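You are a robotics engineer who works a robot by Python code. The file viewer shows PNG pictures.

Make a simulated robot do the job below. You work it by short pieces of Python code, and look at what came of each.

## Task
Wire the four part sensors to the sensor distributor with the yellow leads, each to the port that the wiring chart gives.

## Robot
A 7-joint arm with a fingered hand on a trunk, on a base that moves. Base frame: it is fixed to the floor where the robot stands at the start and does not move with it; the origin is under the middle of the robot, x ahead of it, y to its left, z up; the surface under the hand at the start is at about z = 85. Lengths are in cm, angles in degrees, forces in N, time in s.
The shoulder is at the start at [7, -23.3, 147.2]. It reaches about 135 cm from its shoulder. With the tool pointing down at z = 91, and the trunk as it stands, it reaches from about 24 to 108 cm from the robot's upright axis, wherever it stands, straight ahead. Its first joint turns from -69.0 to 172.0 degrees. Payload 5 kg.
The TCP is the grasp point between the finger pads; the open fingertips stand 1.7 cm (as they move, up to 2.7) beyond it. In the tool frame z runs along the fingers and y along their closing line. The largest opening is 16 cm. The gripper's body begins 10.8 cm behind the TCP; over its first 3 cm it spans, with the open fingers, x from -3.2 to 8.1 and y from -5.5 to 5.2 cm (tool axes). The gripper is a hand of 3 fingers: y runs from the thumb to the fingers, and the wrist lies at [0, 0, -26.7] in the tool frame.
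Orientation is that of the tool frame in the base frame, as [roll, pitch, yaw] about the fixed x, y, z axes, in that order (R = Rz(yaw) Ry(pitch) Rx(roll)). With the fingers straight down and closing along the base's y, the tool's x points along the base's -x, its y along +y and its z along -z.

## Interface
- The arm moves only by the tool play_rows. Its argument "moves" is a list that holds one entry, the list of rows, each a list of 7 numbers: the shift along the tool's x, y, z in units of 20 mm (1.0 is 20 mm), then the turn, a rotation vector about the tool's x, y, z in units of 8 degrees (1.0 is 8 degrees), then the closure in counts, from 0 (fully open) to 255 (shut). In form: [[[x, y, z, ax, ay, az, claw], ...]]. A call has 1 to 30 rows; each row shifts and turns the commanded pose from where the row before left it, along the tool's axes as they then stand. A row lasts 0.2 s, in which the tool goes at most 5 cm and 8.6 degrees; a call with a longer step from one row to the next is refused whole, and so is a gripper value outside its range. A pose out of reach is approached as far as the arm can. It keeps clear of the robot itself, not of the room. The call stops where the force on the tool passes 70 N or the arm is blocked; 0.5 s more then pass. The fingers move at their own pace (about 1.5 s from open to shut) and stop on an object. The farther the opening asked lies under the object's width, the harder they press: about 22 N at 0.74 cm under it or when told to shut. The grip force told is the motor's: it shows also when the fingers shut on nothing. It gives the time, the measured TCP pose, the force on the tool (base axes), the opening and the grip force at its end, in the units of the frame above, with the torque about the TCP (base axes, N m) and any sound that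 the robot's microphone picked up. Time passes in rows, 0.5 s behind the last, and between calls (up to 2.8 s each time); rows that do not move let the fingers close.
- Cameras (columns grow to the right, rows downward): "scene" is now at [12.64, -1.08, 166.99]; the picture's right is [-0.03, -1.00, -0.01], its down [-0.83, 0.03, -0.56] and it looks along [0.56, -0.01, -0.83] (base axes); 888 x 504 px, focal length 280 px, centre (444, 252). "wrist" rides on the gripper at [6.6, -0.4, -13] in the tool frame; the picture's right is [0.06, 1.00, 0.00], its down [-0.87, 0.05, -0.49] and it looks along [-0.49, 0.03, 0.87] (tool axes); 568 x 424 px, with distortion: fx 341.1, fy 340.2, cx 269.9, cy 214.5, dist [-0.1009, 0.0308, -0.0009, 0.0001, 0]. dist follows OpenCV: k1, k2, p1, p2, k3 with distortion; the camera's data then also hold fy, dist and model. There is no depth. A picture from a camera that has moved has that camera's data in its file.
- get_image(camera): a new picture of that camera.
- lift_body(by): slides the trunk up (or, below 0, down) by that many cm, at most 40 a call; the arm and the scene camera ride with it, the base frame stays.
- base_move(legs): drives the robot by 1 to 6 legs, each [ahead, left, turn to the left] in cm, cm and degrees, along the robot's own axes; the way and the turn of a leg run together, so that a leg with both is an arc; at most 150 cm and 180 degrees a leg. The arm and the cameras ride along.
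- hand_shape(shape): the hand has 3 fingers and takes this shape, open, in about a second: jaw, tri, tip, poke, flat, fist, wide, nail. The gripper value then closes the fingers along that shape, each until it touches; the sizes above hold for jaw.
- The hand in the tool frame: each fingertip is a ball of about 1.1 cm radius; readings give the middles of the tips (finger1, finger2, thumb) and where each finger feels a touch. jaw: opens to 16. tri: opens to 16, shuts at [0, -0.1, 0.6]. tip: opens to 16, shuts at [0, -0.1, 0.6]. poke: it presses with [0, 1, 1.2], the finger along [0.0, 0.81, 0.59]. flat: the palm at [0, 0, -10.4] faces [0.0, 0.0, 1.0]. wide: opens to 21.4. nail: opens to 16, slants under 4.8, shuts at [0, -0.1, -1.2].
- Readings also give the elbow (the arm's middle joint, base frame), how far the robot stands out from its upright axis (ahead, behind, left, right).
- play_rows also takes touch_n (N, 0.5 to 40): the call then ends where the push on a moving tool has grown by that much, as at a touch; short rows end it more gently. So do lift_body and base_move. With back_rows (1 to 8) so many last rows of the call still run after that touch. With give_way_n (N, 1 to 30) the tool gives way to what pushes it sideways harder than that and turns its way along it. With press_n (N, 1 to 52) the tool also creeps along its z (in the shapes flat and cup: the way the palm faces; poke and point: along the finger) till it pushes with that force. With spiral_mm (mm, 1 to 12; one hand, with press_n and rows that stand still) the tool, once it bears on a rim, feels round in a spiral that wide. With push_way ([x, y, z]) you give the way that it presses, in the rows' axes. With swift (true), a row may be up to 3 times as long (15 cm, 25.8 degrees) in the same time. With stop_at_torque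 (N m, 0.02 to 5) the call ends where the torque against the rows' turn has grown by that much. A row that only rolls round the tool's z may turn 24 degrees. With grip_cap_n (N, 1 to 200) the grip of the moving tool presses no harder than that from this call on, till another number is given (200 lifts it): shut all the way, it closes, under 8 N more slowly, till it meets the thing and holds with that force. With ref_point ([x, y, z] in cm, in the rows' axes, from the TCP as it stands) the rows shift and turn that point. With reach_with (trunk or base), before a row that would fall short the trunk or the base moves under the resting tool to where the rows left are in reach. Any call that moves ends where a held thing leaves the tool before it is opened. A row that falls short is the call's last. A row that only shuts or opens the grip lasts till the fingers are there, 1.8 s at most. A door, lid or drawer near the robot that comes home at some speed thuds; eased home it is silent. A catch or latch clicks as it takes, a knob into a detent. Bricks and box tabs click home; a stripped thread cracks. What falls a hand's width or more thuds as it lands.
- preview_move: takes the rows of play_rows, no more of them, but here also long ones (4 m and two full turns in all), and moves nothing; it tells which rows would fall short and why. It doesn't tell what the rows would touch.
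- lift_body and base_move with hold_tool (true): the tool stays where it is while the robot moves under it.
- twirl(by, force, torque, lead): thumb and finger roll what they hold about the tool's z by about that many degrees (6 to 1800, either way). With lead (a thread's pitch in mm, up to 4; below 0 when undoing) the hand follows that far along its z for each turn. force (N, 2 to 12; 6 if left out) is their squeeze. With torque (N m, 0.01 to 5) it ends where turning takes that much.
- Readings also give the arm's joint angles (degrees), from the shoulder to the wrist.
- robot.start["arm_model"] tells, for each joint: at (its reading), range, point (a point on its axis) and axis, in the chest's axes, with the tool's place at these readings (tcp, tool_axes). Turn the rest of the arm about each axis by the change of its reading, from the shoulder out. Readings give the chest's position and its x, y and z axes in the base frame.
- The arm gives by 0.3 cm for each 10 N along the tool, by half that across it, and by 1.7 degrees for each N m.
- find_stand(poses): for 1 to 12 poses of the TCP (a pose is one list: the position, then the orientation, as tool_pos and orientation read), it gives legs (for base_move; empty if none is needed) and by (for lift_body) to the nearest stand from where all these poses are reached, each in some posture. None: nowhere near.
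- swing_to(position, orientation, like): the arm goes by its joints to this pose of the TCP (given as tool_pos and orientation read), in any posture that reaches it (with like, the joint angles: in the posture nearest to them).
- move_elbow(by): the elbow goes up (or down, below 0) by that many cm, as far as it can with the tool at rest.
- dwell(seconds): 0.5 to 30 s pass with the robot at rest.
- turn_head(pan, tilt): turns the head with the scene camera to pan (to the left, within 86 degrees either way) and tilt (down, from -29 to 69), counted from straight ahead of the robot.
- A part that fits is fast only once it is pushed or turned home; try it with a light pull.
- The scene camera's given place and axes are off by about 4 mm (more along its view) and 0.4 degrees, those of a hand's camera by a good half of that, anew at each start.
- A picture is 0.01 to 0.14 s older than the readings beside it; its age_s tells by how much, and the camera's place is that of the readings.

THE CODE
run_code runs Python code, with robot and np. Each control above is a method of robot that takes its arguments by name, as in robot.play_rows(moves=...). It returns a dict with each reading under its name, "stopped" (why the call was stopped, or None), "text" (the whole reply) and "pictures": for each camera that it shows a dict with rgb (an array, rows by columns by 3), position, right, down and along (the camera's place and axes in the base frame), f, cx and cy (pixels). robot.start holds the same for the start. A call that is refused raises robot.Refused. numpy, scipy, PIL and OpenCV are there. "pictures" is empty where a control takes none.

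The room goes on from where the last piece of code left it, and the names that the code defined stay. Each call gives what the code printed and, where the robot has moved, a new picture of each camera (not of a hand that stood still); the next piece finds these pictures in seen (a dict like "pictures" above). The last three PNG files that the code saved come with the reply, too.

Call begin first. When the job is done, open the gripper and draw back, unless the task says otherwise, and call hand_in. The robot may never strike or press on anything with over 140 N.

Request:
begin()

```text
The code runs in /workdir/runs/start0.
t: 0.0
tool_pos: [54.78, -58.42, 114.36]
orientation: [180.0, -0.1, 180.0]
wrist_force: [-0.3, 0.3, 0.6]
moment: [0.01, 0.02, 0.01]
opening: 15.99
gripper_force: 0.1
shape: jaw
fingertips: [[1.5, 8.95, 0.68], [-1.56, 8.97, 0.65], [0.07, -9.19, 0.51]]
joint angles: [-21.0, 112.9, 7.5, 120.1, -66.5, 10.9, 38.1]
elbow: [18.35, -74.56, 166.55]
trunk travel left (down, up): [-86.2, 7.8]
robot x, y, heading: [0.41, 0.1, -0.1]
stands out: [60.9, 28.0, 28.0, 85.6]
chest position: [0.46, -0.69, 147.15]
chest axes: [[1.0, 0.0, -0.0026], [0.0, 1.0, 0.0051], [0.0026, -0.0051, 1.0]]
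head pan, tilt: [-1.8, 55.7]
at 0 s; pictures: scene, wrist
```

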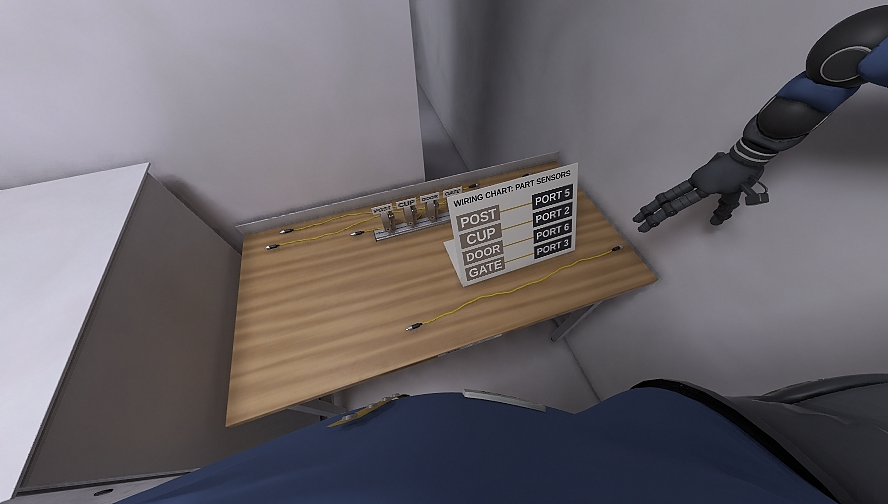

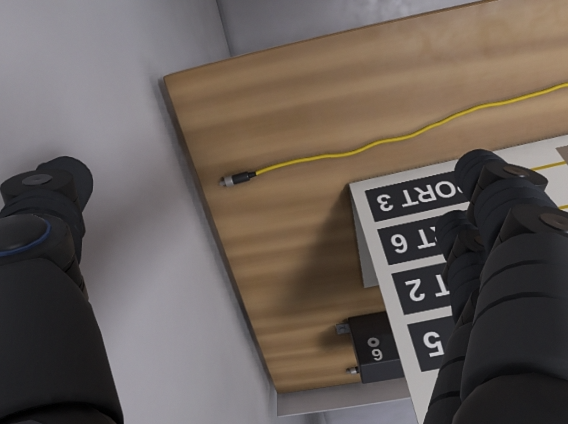

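```python
import numpy as np, cv2
from PIL import Image
s=robot.start
print(s.keys())
for k,v in s.items():
    if k not in('pictures','text'): print(k,v)
for c,p in s['pictures'].items():
    print(c,{k:v for k,v in p.items() if k!='rgb'})
im=s['pictures']['scene']['rgb']
Image.fromarray(im[130:440,210:680]).resize((1410,930),Image.LANCZOS).save('a.png')
```

```text
dict_keys(['stopped', 'text', 't', 'tool_pos', 'orientation', 'wrist_force', 'moment', 'opening', 'gripper_force', 'shape', 'fingertips', 'joint angles', 'elbow', 'trunk travel left (down, up)', 'robot x, y, heading', 'stands out', 'chest position', 'chest axes', 'head pan, tilt', 'pictures', 'arm_model'])
stopped None
t 0.0
tool_pos [54.78, -58.42, 114.36]
orientation [180.0, -0.1, 180.0]
wrist_force [-0.3, 0.3, 0.6]
moment [0.01, 0.02, 0.01]
opening 15.99
gripper_force 0.1
shape jaw
fingertips [[1.5, 8.95, 0.68], [-1.56, 8.97, 0.65], [0.07, -9.19, 0.51]]
joint angles [-21.0, 112.9, 7.5, 120.1, -66.5, 10.9, 38.1]
elbow [18.35, -74.56, 166.55]
trunk travel left (down, up) [-86.2, 7.8]
robot x, y, heading [0.41, 0.1, -0.1]
stands out [60.9, 28.0, 28.0, 85.6]
chest position [0.46, -0.69, 147.15]
chest axes [[1.0, 0.0, -0.0026], [0.0, 1.0, 0.0051], [0.0026, -0.0051, 1.0]]
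head pan, tilt [-1.8, 55.7]
arm_model {'at': [-20.95, 112.9, 7.48, 120.08, -66.52, 10.87, 38.12], 'range': [[-66.0, 170.0], [-23.0, 147.0], [-147.0, 147.0], [2.0, 144.0], [-84.0, 84.0], [-115.0, 115.0], [-172.0, 172.0]], 'point': [[6.61, -13.78, 0.14], [6.61, -22.57, 0.19], [8.94, -38.06, 6.39], [18.03, -74.01, 19.97], [52.96, -55.56, 4.07], [54.09, -57.05, -5.17], [54.12, -57.1, -10.67]], 'axis': [[0.0, -1.0, 0.0051], [-0.9348, 0.0018, 0.3552], [0.1382, -0.9193, 0.3685], [0.2028, 0.3904, 0.898], [0.6054, -0.7708, 0.1984], [0.7867, 0.6173, -0.0024], [0.0043, -0.0094, -0.9999]], 'slides': [False, False, False, False, False, False, False], 'tcp': [54.21, -57.3, -31.84], 'tool_axes': [[-1.0, 0.0, -0.0043], [0.0, 1.0, -0.0094], [0.0043, -0.0094, -0.9999]]}
scene {'position': array([ 12.64,  -1.08, 166.99]), 'right': array([-0.032 , -0.9995, -0.005 ]), 'down': array([-0.8273,  0.0293, -0.561 ]), 'along': array([ 0.5608, -0.0138, -0.8278]), 'f': 279.7, 'cx': 444.0, 'cy': 252.0, 'age_s': 0.047}
wrist {'position': array([ 48.24, -58.9 , 127.38]), 'right': array([-0.0609,  0.9982,  0.0013]), 'down': array([0.8698, 0.0525, 0.4906]), 'along': array([ 0.4896,  0.0311, -0.8713]), 'f': 341.1, 'cx': 269.9, 'cy': 214.5, 'fy': 340.2, 'dist': array([-1.009e-01,  3.080e-02, -9.000e-04,  1.000e-04,  0.000e+00]), 'model': 'radial', 'age_s': 0.042}
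at 0 s; pictures: a.png
```

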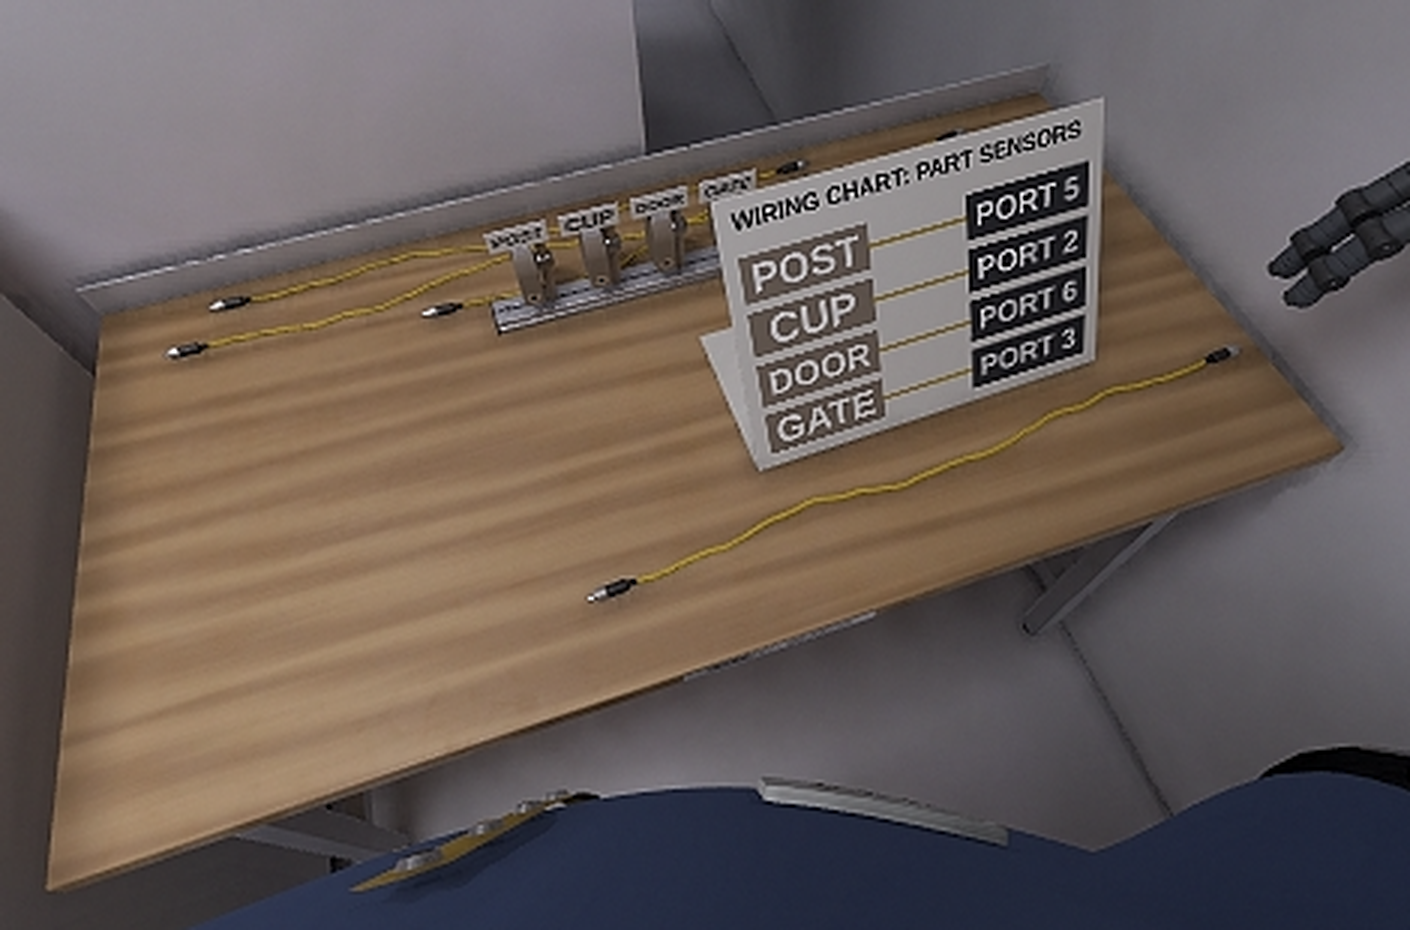

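```python
from scipy.spatial.transform import Rotation as Rot
def ray(p,u,v):
    if 'dist' in p and p.get('dist') is not None:
        K=np.array([[p['f'],0,p['cx']],[0,p['fy'],p['cy']],[0,0,1]])
        x,y=cv2.undistortPoints(np.array([[[u,v]]],float),K,np.array(p['dist']))[0,0]
    else:
        x,y=(u-p['cx'])/p['f'],(v-p['cy'])/p['f']
    d=np.array(p['along'])+x*np.array(p['right'])+y*np.array(p['down'])
    return np.array(p['position'],float),d/np.linalg.norm(d)
def onz(p,u,v,z=85):
    o,d=ray(p,u,v); return o+d*(z-o[2])/d[2]
def proj(p,X):
    X=np.atleast_2d(np.array(X,float))-np.array(p['position'])
    c=np.stack([X@p['right'],X@p['down'],X@p['along']],1)
    if 'dist' in p and p.get('dist') is not None:
        K=np.array([[p['f'],0,p['cx']],[0,p['fy'],p['cy']],[0,0,1]])
        return cv2.projectPoints(c,np.zeros(3),np.zeros(3),K,np.array(p['dist']))[0][:,0]
    return np.stack([p['cx']+p['f']*c[:,0]/c[:,2],p['cy']+p['f']*c[:,1]/c[:,2]],1)
def tri(obs):
    A=np.zeros((3,3));b=np.zeros(3)
    for p,u,v in obs:
        o,d=ray(p,u,v);M=np.eye(3)-np.outer(d,d);A+=M;b+=M@o
    X=np.linalg.solve(A,b)
    return X,[np.round(proj(p,X)[0]-[u,v],1).tolist() for p,u,v in obs]
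np.set_printoptions(precision=2,suppress=True,linewidth=150)
p=s['pictures']['scene']
for n,(u,v) in dict(FL=(50,888),FR=(1342,450),BL=(102,315),BR=(1040,95),l1a=(610,592),l1b=(1220,355),l2a=(230,303),l3a=(185,350),l4a=(442,311),l2b=(792,168),l3b=(948,135),railL=(498,333),chartL=(760,470),chartR=(1095,360),chartBL=(700,338)).items():
    print(n,onz(p,210+u/3,130+v/3))
w=s['pictures']['wrist']
print(onz(w,163,77),onz(w,238,180),onz(w,350,183),onz(w,278,392),onz(w,375,345,88))
print(tri([(p,210+1342/3,130+450/3),(w,163,77)]))
print(tri([(p,210+1220/3,130+355/3),(w,240,179)]))
```

```text
FL [17.6  53.52 85.  ]
FR [ 54.53 -72.49  85.  ]
BL [78.43 71.47 85.  ]
BR [115.67 -54.91  85.  ]
l1a [41.26  7.61 85.  ]
l1b [ 67.59 -63.92  85.  ]
l2a [79.76 56.13 85.  ]
l3a [72.7 59.5 85. ]
l4a [77.54 29.45 85.  ]
l2b [101.3  -16.15  85.  ]
l3b [107.31 -39.34  85.  ]
railL [73.9  22.16 85.  ]
chartL [54.29 -8.32 85.  ]
chartR [ 67.4  -48.93  85.  ]
chartBL [72.28 -2.34 85.  ]
[ 54.11 -71.18  85.  ] [ 66.96 -62.02  85.  ] [ 66.47 -46.78  85.  ] [114.82 -53.07  85.  ] [ 95.44 -37.58  88.  ]
(array([ 53.7 , -70.72,  86.91]), [[-0.5, -0.4], [-1.0, -1.4]])
(array([ 65.46, -61.53,  88.12]), [[0.1, 0.1], [0.1, 0.2]])
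at 0 s; pictures: none, as the robot has not moved
```

```python
ST={'r':s,'claw':0}
def Rof(o): return Rot.from_euler('xyz',o,degrees=True).as_matrix()
def eul(R): return Rot.from_matrix(R).as_euler('xyz',degrees=True)
def upd(r):
    ST['r']=r; return r
def pose():
    r=ST['r']; return np.array(r['tool_pos'],float),Rof(r['orientation'])
def show(r=None,extra=()):
    r=r or ST['r']
    print('t',r['t'],'pos',r['tool_pos'],'ori',r['orientation'],'F',r['wrist_force'],'M',r['moment'],'open',r['opening'],'gf',r['gripper_force'],'stop',r['stopped'])
    for k in extra: print(k,r.get(k))
def mkrows(p0,R0,p1,R1,claw,step=4.0,astep=7.5,nmin=1):
    rv=Rot.from_matrix(R0.T@R1).as_rotvec()
    n=int(max(nmin,np.ceil(np.linalg.norm(p1-p0)/step),np.ceil(np.degrees(np.linalg.norm(rv))/astep)))
    rows=[];R=R0.copy();dR=Rot.from_rotvec(rv/n).as_matrix()
    for i in range(n):
        d=R.T@(p1-p0)/n
        rows.append([*(d/2).tolist(),*(np.degrees(rv/n)/8).tolist(),claw]);R=R@dR
    return rows
def go(p1=None,R1=None,claw=None,step=4.0,astep=7.5,nmin=1,quiet=False,**kw):
    p0,R0=pose()
    p1=p0 if p1 is None else np.array(p1,float); R1=R0 if R1 is None else R1
    if claw is not None: ST['claw']=claw
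    rows=mkrows(p0,R0,p1,R1,ST['claw'],step,astep,nmin)
    for i in range(0,len(rows),30):
        r=upd(robot.play_rows(moves=[rows[i:i+30]],**kw))
        if r['stopped']: break
    if not quiet: show(r)
    return r
def prev(p1,R1):
    p0,R0=pose()
    rows=mkrows(p0,R0,np.array(p1,float),R1,ST['claw'],8,15)
    return robot.preview_move(moves=[rows])['text']
def Rdown(yaw=0): return Rof([180,0,180+yaw])
def Rz(a): return Rot.from_euler('z',a,degrees=True).as_matrix()
def save(img,name,box=None,k=2):
    if isinstance(img,dict): img=img['rgb']
    if box: img=img[box[1]:box[3],box[0]:box[2]]
    Image.fromarray(img).resize((int(img.shape[1]*k),int(img.shape[0]*k)),Image.BICUBIC).save(name)
r=go([54.8,-58.4,132])
print(r['text'])
r=go([80,-30,130],Rdown(16))
print(r['text'])
```

```text
t 2.2 pos [54.8, -58.31, 132.15] ori [179.9, 0.0, 180.0] F [-0.3, -0.3, -1.2] M [0.0, 0.01, -0.04] open 16.0 gf 0.1 stop None
t: 2.2
tool_pos: [54.8, -58.31, 132.15]
orientation: [179.9, 0.0, 180.0]
wrist_force: [-0.3, -0.3, -1.2]
moment: [0.0, 0.01, -0.04]
opening: 16.0
gripper_force: 0.1
shape: jaw
fingertips: [[1.45, 9.02, 0.57], [-1.48, 9.0, 0.68], [0.07, -9.19, 0.51]]
joint angles: [-5.3, 125.1, 3.3, 118.8, -69.0, 28.4, 36.9]
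elbow: [13.77, -68.81, 179.24]
joints allow a turn about the tool's z of: [130.0, -210.0]
the forearm leant on something, up to 8 N
trunk travel left (down, up): [-86.2, 7.8]
robot x, y, heading: [0.41, 0.1, -0.1]
stands out: [60.9, 28.0, 28.0, 80.2]
chest position: [0.21, -0.83, 147.15]
chest axes: [[1.0, 0.0, -0.0022], [0.0, 1.0, 0.0055], [0.0022, -0.0055, 1.0]]
head pan, tilt: [-1.8, 55.7]
t 4.7 pos [79.73, -30.14, 129.95] ori [-179.7, 0.1, -164.3] F [-0.5, -0.5, -0.2] M [0.01, 0.0, -0.03] open 16.0 gf 0.1 stop None
t: 4.7
tool_pos: [79.73, -30.14, 129.95]
orientation: [-179.7, 0.1, -164.3]
wrist_force: [-0.5, -0.5, -0.2]
moment: [0.01, 0.0, -0.03]
opening: 16.0
gripper_force: 0.1
shape: jaw
fingertips: [[1.45, 9.02, 0.57], [-1.48, 9.0, 0.68], [0.07, -9.19, 0.51]]
joint angles: [-46.2, 146.3, 42.6, 99.4, -65.1, 31.0, 41.8]
elbow: [43.45, -52.22, 178.59]
joints allow a turn about the tool's z of: [130.0, -210.0]
trunk travel left (down, up): [-86.2, 7.8]
robot x, y, heading: [0.41, 0.1, -0.1]
stands out: [86.1, 28.0, 28.0, 63.3]
chest position: [0.56, -0.63, 147.16]
chest axes: [[1.0, 0.0002, -0.0042], [-0.0002, 1.0, 0.0043], [0.0042, -0.0043, 1.0]]
head pan, tilt: [-1.8, 55.7]
at 5 s; pictures: scene, wrist
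```

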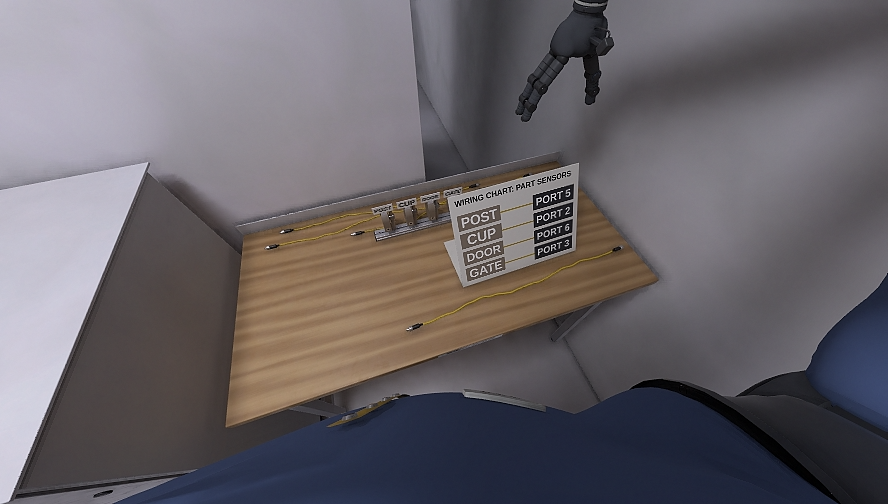

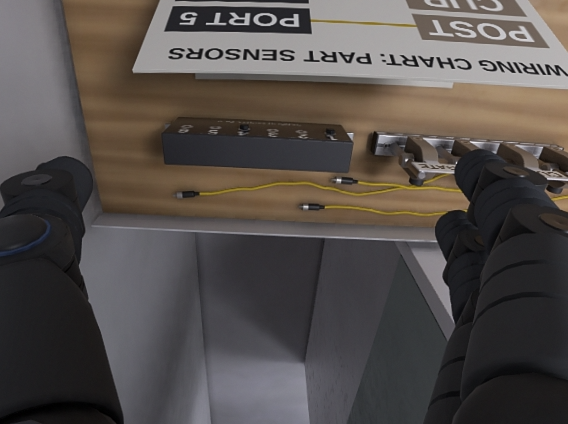

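```python
w1=seen['wrist']
save(np.ascontiguousarray(w1['rgb'][::-1,::-1]),'a.png',box=(0,180,440,360),k=3.5)
print(w1['position'],w1['along'])
for n,(u,v) in dict(a=(186,194),b=(312,207),c=(345,181),BR=(97,222)).items(): print(n,onz(w1,u,v,85.7))
```

```text
[ 73.51 -32.18 142.94] [ 0.47  0.16 -0.87]
a [105.25 -37.97  85.7 ]
b [ 99.94 -14.62  85.7 ]
c [ 92.9 -11.   85.7]
BR [117.41 -53.81  85.7 ]
at 5 s; pictures: a.png
```

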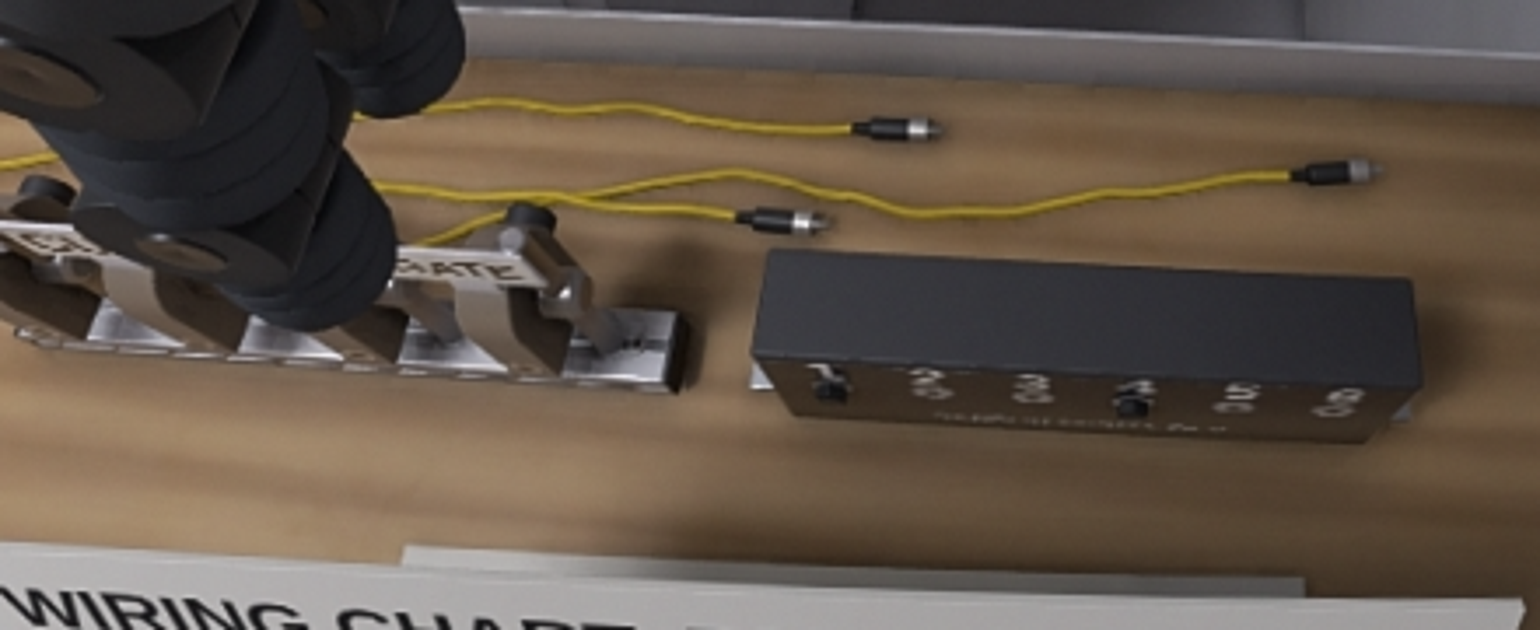

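```python
TH=16.3
RT=Rz(TH)
def T(u,v,z): return RT@np.array([u,v,z],float)
def toT(X): return RT.T@np.array(X,float)
def pic(c='wrist'):
    r=robot.get_image(camera=c)
    return r['pictures'][c]
def rot180(p): return np.ascontiguousarray(p['rgb'][::-1,::-1])
print(toT(pose()[0]))
V={}
V['w0']=s['pictures']['wrist'];V['w1']=w1;V['s0']=s['pictures']['scene']
r=go(T(55,-25,128),Rdown(TH)); print(r['text'])
V['w2']=pic(); save(rot180(V['w2']),'a.png',k=2.5)
r=go(T(55,5,122),Rdown(TH)); print(r['text'])
V['w3']=pic(); save(rot180(V['w3']),'b.png',k=2.5)
```

```text
[ 68.07 -51.31 129.95]
t 7.7 pos [59.85, -8.66, 128.13] ori [179.5, -0.2, -163.3] F [-0.7, 0.9, -1.0] M [0.01, -0.05, -0.02] open 16.0 gf 0.1 stop None
t: 7.7
tool_pos: [59.85, -8.66, 128.13]
orientation: [179.5, -0.2, -163.3]
wrist_force: [-0.7, 0.9, -1.0]
moment: [0.01, -0.05, -0.02]
opening: 16.0
gripper_force: 0.1
shape: jaw
fingertips: [[1.45, 9.02, 0.57], [-1.48, 9.0, 0.68], [0.07, -9.19, 0.51]]
joint angles: [-65.9, 147.0, 83.4, 124.6, -83.7, 20.4, 75.0]
elbow: [52.12, -50.96, 167.13]
joints allow a turn about the tool's z of: [90.0, -240.0]
trunk travel left (down, up): [-86.2, 7.8]
robot x, y, heading: [0.41, 0.1, -0.1]
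stands out: [64.9, 28.0, 28.0, 59.4]
chest position: [0.62, -0.44, 147.27]
chest axes: [[1.0, 0.0001, -0.0044], [-0.0001, 1.0, 0.0033], [0.0044, -0.0033, 1.0]]
head pan, tilt: [-1.8, 55.7]
t 8.5 pos [59.82, -8.76, 128.4] ori [179.5, -0.2, -163.3] F [-0.4, 0.4, -0.4] M [-0.02, 0.0, 0.02] open 16.0 gf 0.1 stop None
t: 8.5
tool_pos: [59.82, -8.76, 128.4]
orientation: [179.5, -0.2, -163.3]
wrist_force: [-0.4, 0.4, -0.4]
moment: [-0.02, 0.0, 0.02]
opening: 16.0
gripper_force: 0.1
shape: jaw
fingertips: [[1.45, 9.02, 0.57], [-1.48, 9.0, 0.68], [0.07, -9.19, 0.51]]
joint angles: [-65.8, 147.0, 83.5, 124.7, -83.7, 20.4, 75.0]
elbow: [51.88, -50.82, 167.06]
out of reach, approached as far as the arm can: row 1 (row 1: joint 1, 2, 5 at its end (1 is at the shoulder); short by 3.9 cm and 0.0 degrees)
joints allow a turn about the tool's z of: [90.0, -240.0]
trunk travel left (down, up): [-86.2, 7.8]
robot x, y, heading: [0.41, 0.1, -0.1]
stands out: [64.8, 28.0, 28.0, 59.5]
chest position: [0.61, -0.44, 147.27]
chest axes: [[1.0, 0.0, -0.0043], [0.0, 1.0, 0.0033], [0.0043, -0.0033, 1.0]]
head pan, tilt: [-1.8, 55.7]
at 9 s; pictures: scene, wrist, a.png, b.png
```

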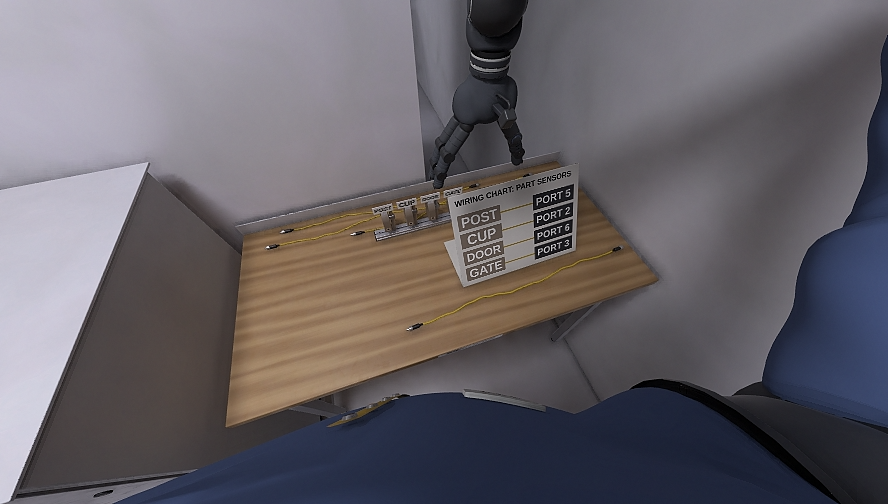

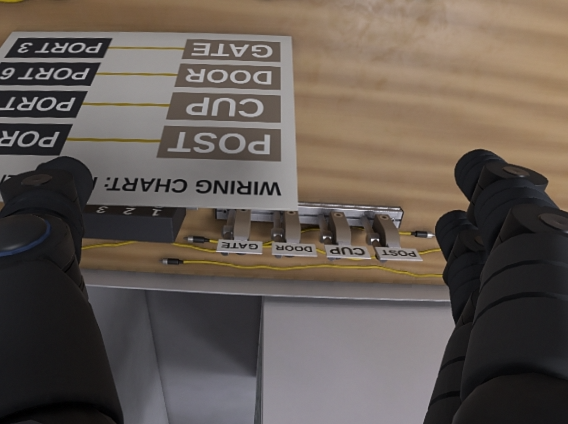

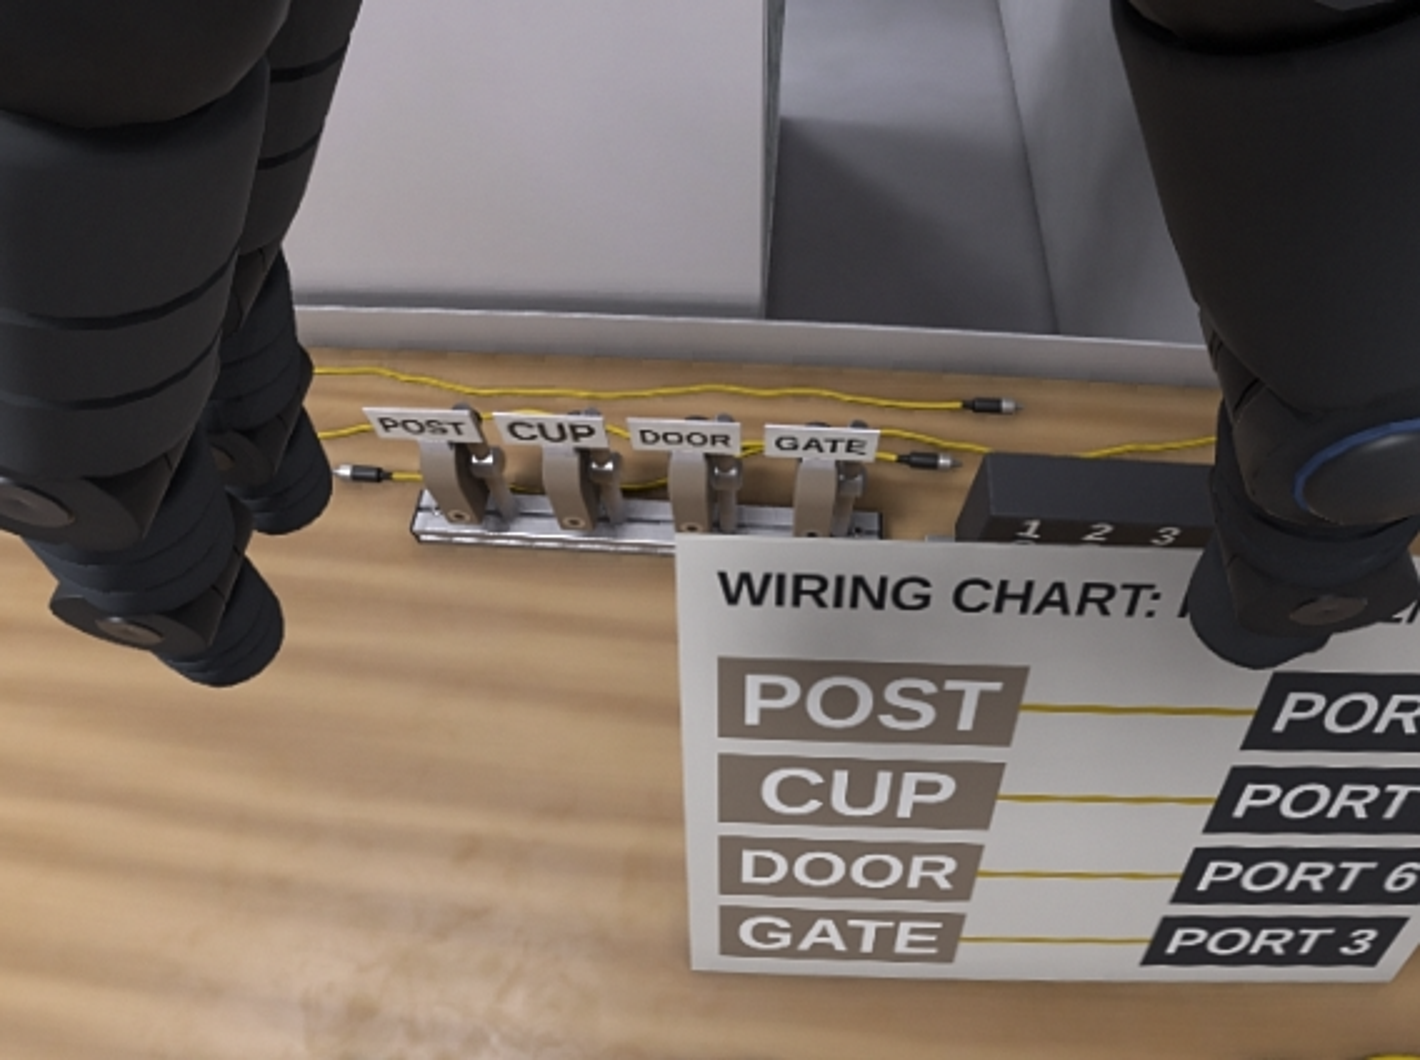

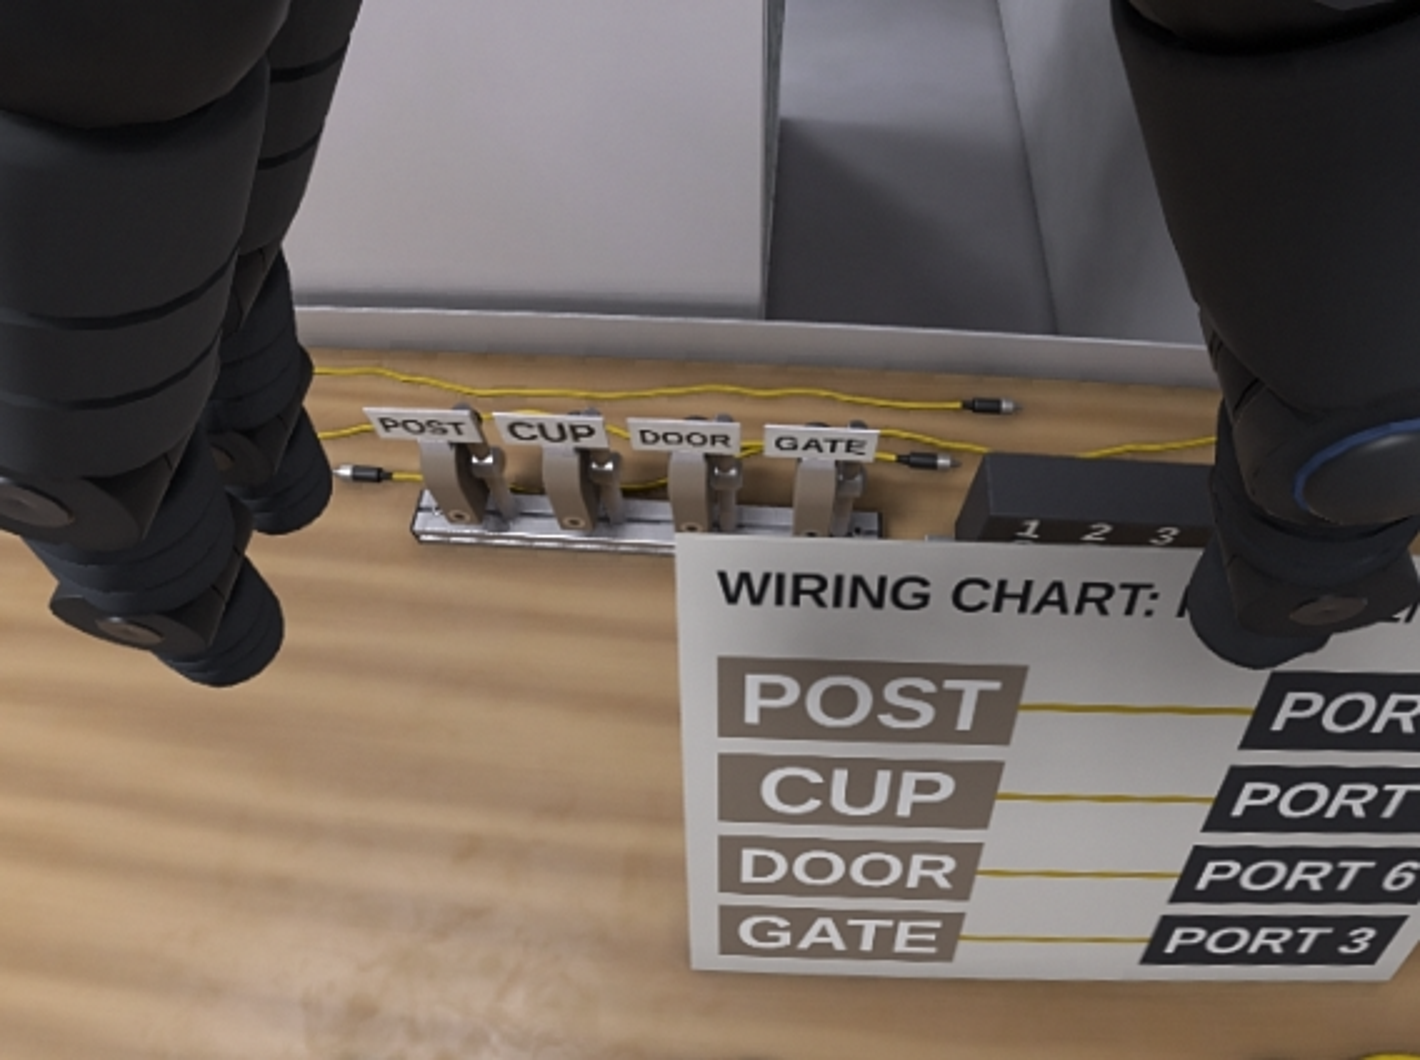

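```python
r=upd(robot.turn_head(pan=70,tilt=50)); V['sl']=pic('scene'); save(V['sl'],'a.png',k=1.3)
r=upd(robot.turn_head(pan=-75,tilt=35)); V['sr']=pic('scene'); save(V['sr'],'b.png',k=1.3)
r=upd(robot.turn_head(pan=10,tilt=45)); print(r['text'])
```

```text
t: 15.0
tool_pos: [59.79, -8.8, 128.37]
orientation: [179.5, -0.2, -163.3]
wrist_force: [-0.5, -0.5, 0.0]
moment: [0.01, 0.01, -0.03]
opening: 16.0
gripper_force: 0.1
shape: jaw
fingertips: [[1.45, 9.02, 0.57], [-1.48, 9.0, 0.68], [0.07, -9.19, 0.51]]
joint angles: [-65.8, 146.9, 83.5, 124.7, -83.7, 20.4, 75.0]
elbow: [52.25, -50.64, 166.79]
trunk travel left (down, up): [-86.2, 7.8]
robot x, y, heading: [0.41, 0.1, -0.1]
stands out: [64.8, 28.0, 28.0, 59.5]
chest position: [0.61, -0.44, 147.27]
chest axes: [[1.0, 0.0, -0.0043], [0.0, 1.0, 0.0033], [0.0043, -0.0033, 1.0]]
head pan, tilt: [10.0, 45.1]
at 15 s; pictures: scene, wrist, a.png, b.png
```

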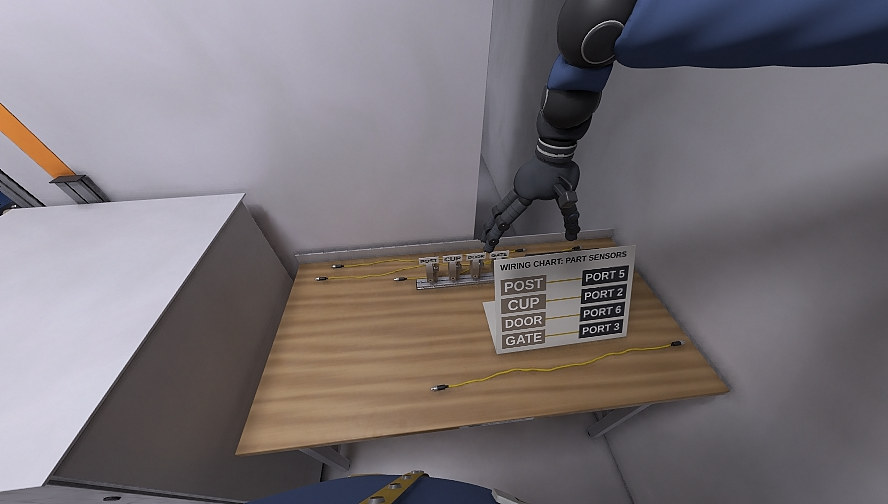

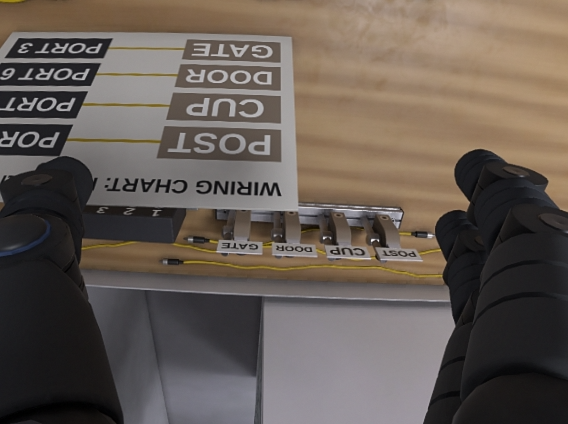

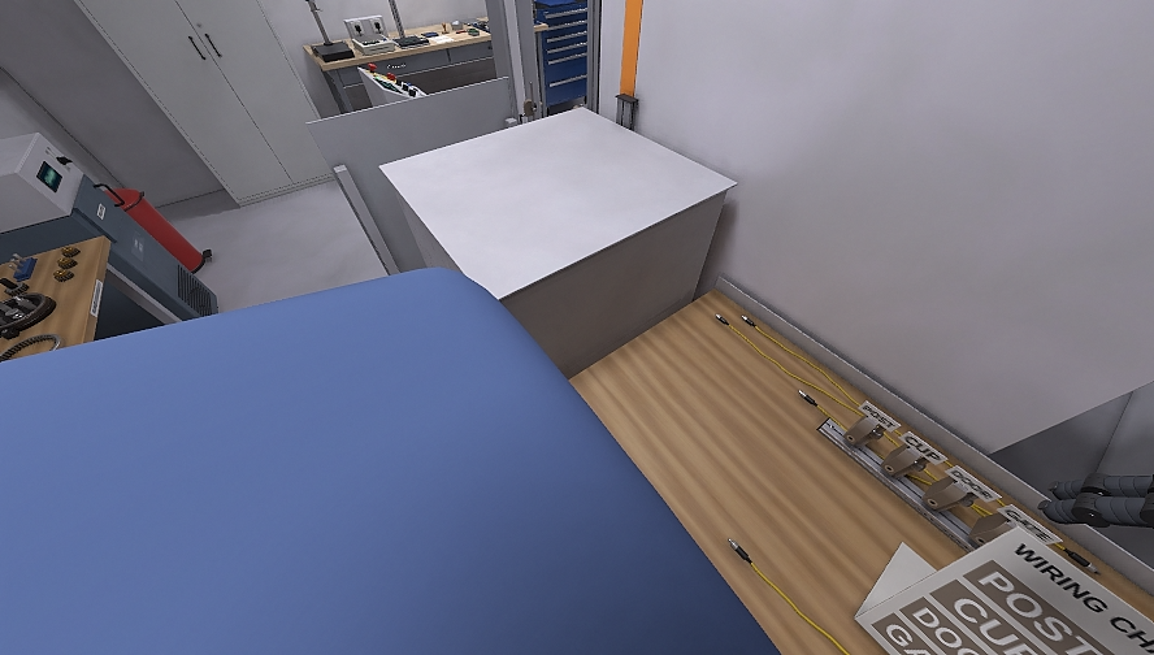

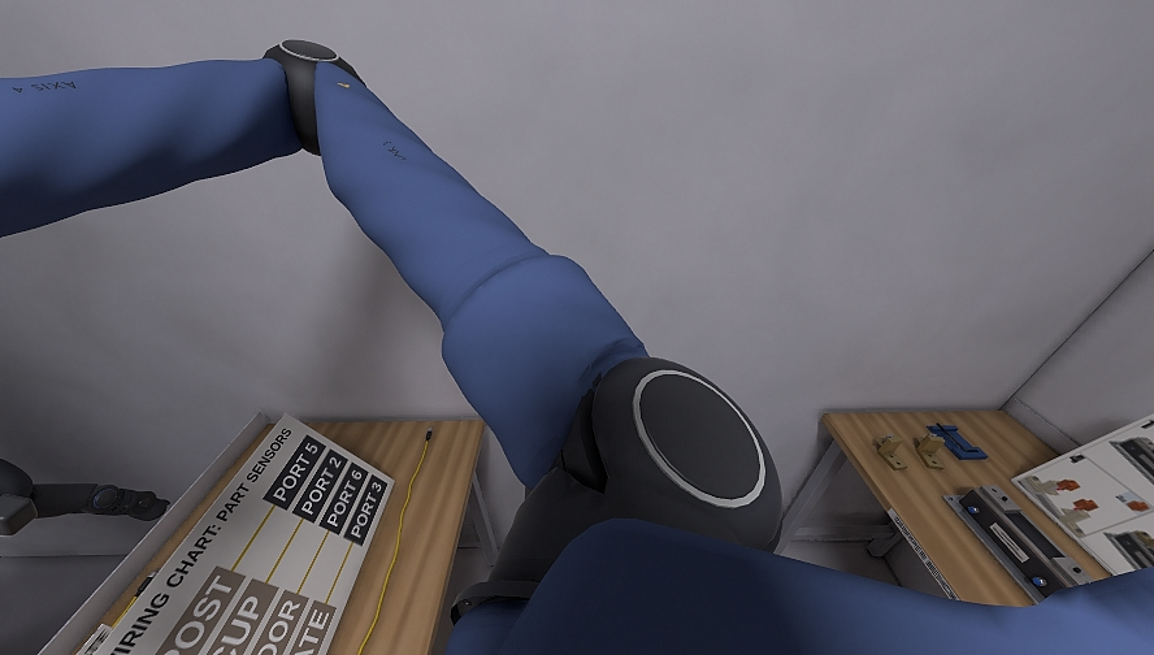

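```python
V['s1']=seen['scene']
def r180(x,y,k,box=(0,0)): return (567-(box[0]+(x+0.5)/k-0.5),423-(box[1]+(y+0.5)/k-0.5))
def TT(obs):
    X,e=tri(obs); return toT(X),e
s0=V['s0'];w1=V['w1'];w2=V['w2'];s1=V['s1']
print('chart TL',TT([(s0,210+712/3,130+197/3),(w2,*r180(676,533,2.5)),(s1,494,260)]))
print('chart TR',TT([(s0,210+1104/3,130+98/3),(w1,133,71),(s1,636,246)]))
print('chart BL',TT([(s0,210+760/3,130+470/3),(w2,*r180(692,969,2.5))]))
print('chart BR',TT([(s0,210+1095/3,130+360/3),(w2,*r180(1390,981,2.5)),(V['w0'],350,183)]))
print('chart foot',toT(onz(s0,210+700/3,130+338/3)),toT(onz(w1,196,79)),toT(onz(w1,452,87)))
b=(0,180)
print('dist top back L',TT([(w1,*r180(768,250,3.5,b)),(w2,*r180(985,453,2.5))]))
print('dist top front L',TT([(w1,*r180(752,354,3.5,b)),(w2,*r180(988,513,2.5))]))
print('dist bottom front L',toT(onz(w1,*r180(794,415,3.5,b))),toT(onz(w1,*r180(1367,443,3.5,b))))
print('dist top',[toT(onz(w1,*r180(x,y,3.5,b),94)) for x,y in [(752,354),(1422,388),(1410,279)]])
print('plug c',TT([(w1,345,181),(w2,*r180(928,460,2.5))]))
print('plug b',TT([(w1,312,207),(w2,*r180(992,405,2.5))]))
print('POST socket',TT([(s0,210+535/3,130+298/3),(w2,*r180(459,515,2.5))]))
print('CUP socket',TT([(s0,210+602/3,130+281/3),(w2,*r180(573,521,2.5))]))
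print('POST label',TT([(s0,210+484/3,130+233/3),(w2,*r180(364,408,2.5))]))
sl=V['sl'];sr=V['sr']
for z in (110,120,130): print('cab',z,[toT(onz(sl,x/1.3,y/1.3,z)) for x,y in [(737,184),(500,297),(380,166)]],toT(onz(s0,149,163,z)))
print('back table',[toT(onz(sr,x/1.3,y/1.3,85)) for x,y in [(820,413),(970,605),(487,422)]],[toT(onz(sl,x/1.3,y/1.3,85)) for x,y in [(110,237),(95,340)]])
for n,(u,v) in dict(FL=(50,888),FR=(1342,450),BL=(102,315),BR=(1040,95),l1a=(610,592),l1b=(1220,355),l2a=(230,303),l3a=(185,350),l4a=(442,311),l2b=(792,168),l3b=(948,135),railL=(498,333)).items():
    print(n,toT(onz(s0,210+u/3,130+v/3,85.5)))
```

```text
chart TL (array([ 63.35, -22.02, 113.38]), [[-0.3, 0.5], [-0.1, -0.2], [0.4, -0.5]])
chart TR (array([ 64.98, -63.55, 112.56]), [[-0.8, 0.3], [-6.0, -4.7], [-1.4, -0.7]])
chart BL (array([ 49.06, -22.54,  86.92]), [[-0.9, -0.2], [-1.6, -1.4]])
chart BR (array([ 50.1 , -63.93,  86.65]), [[-1.7, 0.7], [-4.0, -2.3], [-0.6, 1.9]])
chart foot [ 68.72 -22.53  85.  ] [ 69.72 -63.29  85.  ] [ 68.29 -21.09  85.  ]
dist top back L (array([ 80.4 , -38.94,  95.27]), [[-0.2, -0.4], [0.1, 0.3]])
dist top front L (array([ 75.93, -38.9 ,  95.  ]), [[0.1, 0.2], [-0.1, -0.2]])
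dist bottom front L [ 75.96 -38.86  85.  ] [ 76.05 -66.85  85.  ]
dist top [array([ 76.2 , -38.65,  94.  ]), array([ 76.22, -66.97,  94.  ]), array([ 81.12, -66.9 ,  94.  ])]
plug c (array([ 85.55, -36.94,  86.62]), [[-0.3, -0.7], [0.2, 0.6]])
plug b (array([ 91.15, -42.31,  86.72]), [[-0.3, -0.6], [0.2, 0.5]])
POST socket (array([74.78, -4.75, 92.72]), [[-0.4, -0.4], [-0.5, -1.0]])
CUP socket (array([ 74.68, -12.54,  92.91]), [[-0.5, -0.4], [-0.6, -1.2]])
POST label (array([ 76.33,  -1.55, 102.59]), [[0.1, 0.2], [0.2, 0.4]])
cab 110 [array([112.92,  61.26, 110.  ]), array([ 29.89,  61.2 , 110.  ]), array([ 27.24, 140.02, 110.  ])] [110.29  61.68 110.  ]
cab 120 [array([ 95.1 ,  51.38, 120.  ]), array([ 26.44,  51.33, 120.  ]), array([ 24.25, 116.51, 120.  ])] [ 93.02  50.06 120.  ]
cab 130 [array([ 77.28,  41.49, 130.  ]), array([ 22.99,  41.46, 130.  ]), array([ 21.25,  93.  , 130.  ])] [ 75.74  38.43 130.  ]
back table [array([-70.63, -85.01,  85.  ]), array([-72.33, -36.21,  85.  ]), array([ 30.09, -83.32,  85.  ])] [array([-65.75, 203.16,  85.  ]), array([-65.23, 140.66,  85.  ])]
FL [31.79 46.12 85.5 ]
FR [ 31.87 -84.39  85.5 ]
BL [94.82 46.27 85.5 ]
BR [ 95.1  -84.68  85.5 ]
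l1a [41.55 -4.28 85.5 ]
l1b [ 46.71 -79.86  85.5 ]
l2a [91.82 31.26 85.5 ]
l3a [86.02 36.45 85.5 ]
l4a [82.26  6.44 85.5 ]
l2b [ 92.2  -43.69  85.5 ]
l3b [ 91.46 -67.49  85.5 ]
railL [76.75  0.5  85.5 ]
at 15 s; pictures: none, as the robot has not moved
```

```python
def base():
    x,y,h=ST['r']['robot x, y, heading']; return toT([x,y,0])[:2],h-TH
def base_to(u,v,h=0,**kw):
    x,y,hh=ST['r']['robot x, y, heading']
    d=Rz(hh).T@(T(u,v,0)-np.array([x,y,0]))
    r=upd(robot.base_move(legs=[[float(d[0]),float(d[1]),float(TH+h-hh)]],**kw))
    print('base',base(),r['stopped']); return r
r=base_to(-5,10,0); print(r['text'])
r=upd(robot.turn_head(pan=-10,tilt=45))
print(toT(pose()[0]))
```

```text
base (array([-6.62,  9.15]), 0.3999999999999986) None
t: 16.8
tool_pos: [50.59, 15.57, 128.32]
orientation: [179.7, -0.2, -146.8]
wrist_force: [-0.2, 0.3, -0.3]
moment: [0.02, -0.01, 0.01]
opening: 16.0
gripper_force: 0.0
shape: jaw
fingertips: [[1.45, 9.02, 0.57], [-1.48, 9.0, 0.68], [0.07, -9.19, 0.51]]
joint angles: [-65.8, 147.0, 83.5, 124.8, -83.7, 20.4, 75.1]
elbow: [55.13, -27.05, 167.04]
trunk travel left (down, up): [-86.2, 7.8]
robot x, y, heading: [-8.92, 6.92, 16.7]
stands out: [64.7, 28.0, 28.0, 59.3]
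chest position: [-8.36, 6.7, 147.22]
chest axes: [[0.9588, 0.2841, -0.0038], [-0.2841, 0.9588, 0.0024], [0.0043, -0.0013, 1.0]]
head pan, tilt: [10.0, 45.1]
[ 53.01   0.63 128.29]
at 18 s; pictures: scene, wrist
```

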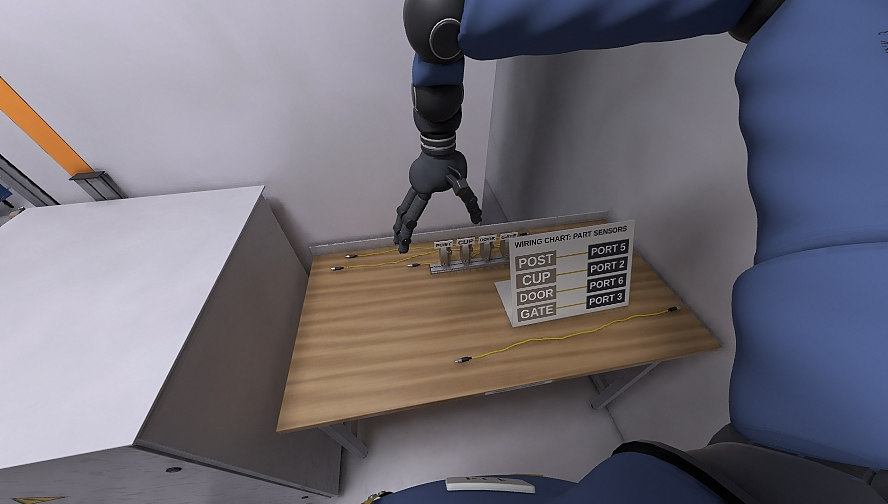

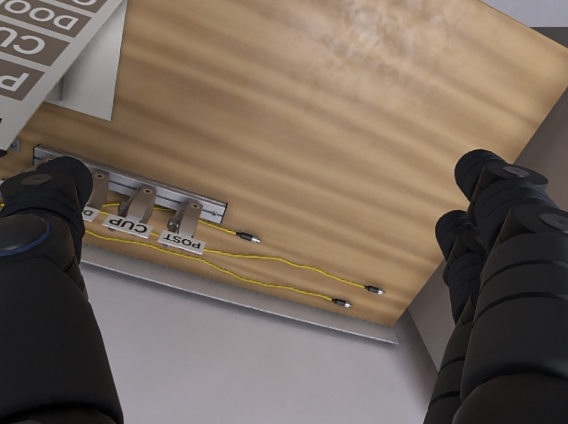

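```python
r=go(T(55,-6,108),Rdown(TH)); show(r,['joint angles','elbow'])
def hold(claw=None,n=1,**kw):
    if claw is not None: ST['claw']=claw
    return upd(robot.play_rows(moves=[[[0,0,0,0,0,0,ST['claw']]]*n],**kw))
for sh in ['tri','tip','nail']:
    ST['claw']=0
    r=upd(robot.hand_shape(shape=sh)); print(sh,r['opening'],r['fingertips'])
    for c in (150,190,215,235,255):
        r=hold(c); print(c,r['opening'],r['gripper_force'],r['fingertips'])
        if c==215: save(rot180(pic()),sh+'.png',k=1.5)
```

```text
t 19.8 pos [54.36, 9.68, 108.11] ori [179.5, 0.2, -163.7] F [0.3, 0.3, 0.7] M [0.03, 0.02, -0.01] open 16.0 gf 0.0 stop None
t 19.8 pos [54.36, 9.68, 108.11] ori [179.5, 0.2, -163.7] F [0.3, 0.3, 0.7] M [0.03, 0.02, -0.01] open 16.0 gf 0.0 stop None
joint angles [-66.6, 146.6, 54.5, 124.4, -60.9, 3.7, 86.1]
elbow [55.95, -28.2, 164.58]
tri 16.0 [[1.45, 9.02, 0.57], [-1.48, 9.0, 0.68], [0.07, -9.19, 0.51]]
150 6.48 0.2 [[1.47, 4.33, 0.59], [-1.55, 4.29, 0.69], [-0.02, -4.47, 0.55]]
190 4.16 0.0 [[1.47, 3.04, 0.64], [-1.53, 3.09, 0.64], [0.06, -3.23, 0.52]]
215 2.5 0.1 [[1.46, 2.33, 0.62], [-1.47, 2.2, 0.56], [-0.02, -2.36, 0.47]]
235 1.19 0.0 [[1.5, 1.6, 0.6], [-1.54, 1.64, 0.64], [-0.04, -1.81, 0.45]]
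255 0.0 21.6 [[1.56, 0.38, 0.52], [-1.52, 0.52, 0.47], [-0.04, -0.54, 0.34]]
tip 15.97 [[1.49, 8.58, 0.8], [-1.46, 8.68, 0.83], [0.02, -8.76, 0.64]]
150 6.54 0.1 [[1.47, 4.29, 0.62], [-1.48, 4.3, 0.58], [-0.01, -4.52, 0.52]]
190 4.05 0.2 [[1.48, 3.03, 0.65], [-1.52, 2.94, 0.57], [-0.05, -3.25, 0.45]]
215 2.47 0.0 [[1.54, 2.25, 0.59], [-1.5, 2.3, 0.7], [-0.09, -2.42, 0.47]]
235 1.25 0.1 [[1.51, 1.74, 0.61], [-1.46, 1.73, 0.66], [0.01, -1.9, 0.49]]
255 0.02 22.5 [[1.55, 0.42, 0.53], [-1.51, 0.38, 0.49], [-0.02, -0.57, 0.34]]
nail 16.02 [[1.57, 8.72, 0.88], [-1.5, 8.19, 0.96], [0.1, -8.81, 0.78]]
150 6.55 0.0 [[1.54, 4.39, 0.27], [-1.53, 4.29, 0.15], [0.02, -4.49, -0.02]]
190 3.93 0.1 [[1.51, 3.01, -1.11], [-1.49, 3.04, -1.13], [0.01, -3.13, -1.26]]
215 2.54 0.0 [[1.47, 2.29, -1.19], [-1.47, 2.28, -1.24], [-0.04, -2.51, -1.42]]
235 1.2 0.1 [[1.49, 1.74, -1.15], [-1.58, 1.63, -1.09], [0.03, -1.75, -1.36]]
255 0.01 21.7 [[1.45, 0.3, -1.28], [-1.5, 0.33, -1.31], [-0.07, -0.58, -1.56]]
at 46 s; pictures: scene, wrist, tri.png, tip.png, nail.png
```

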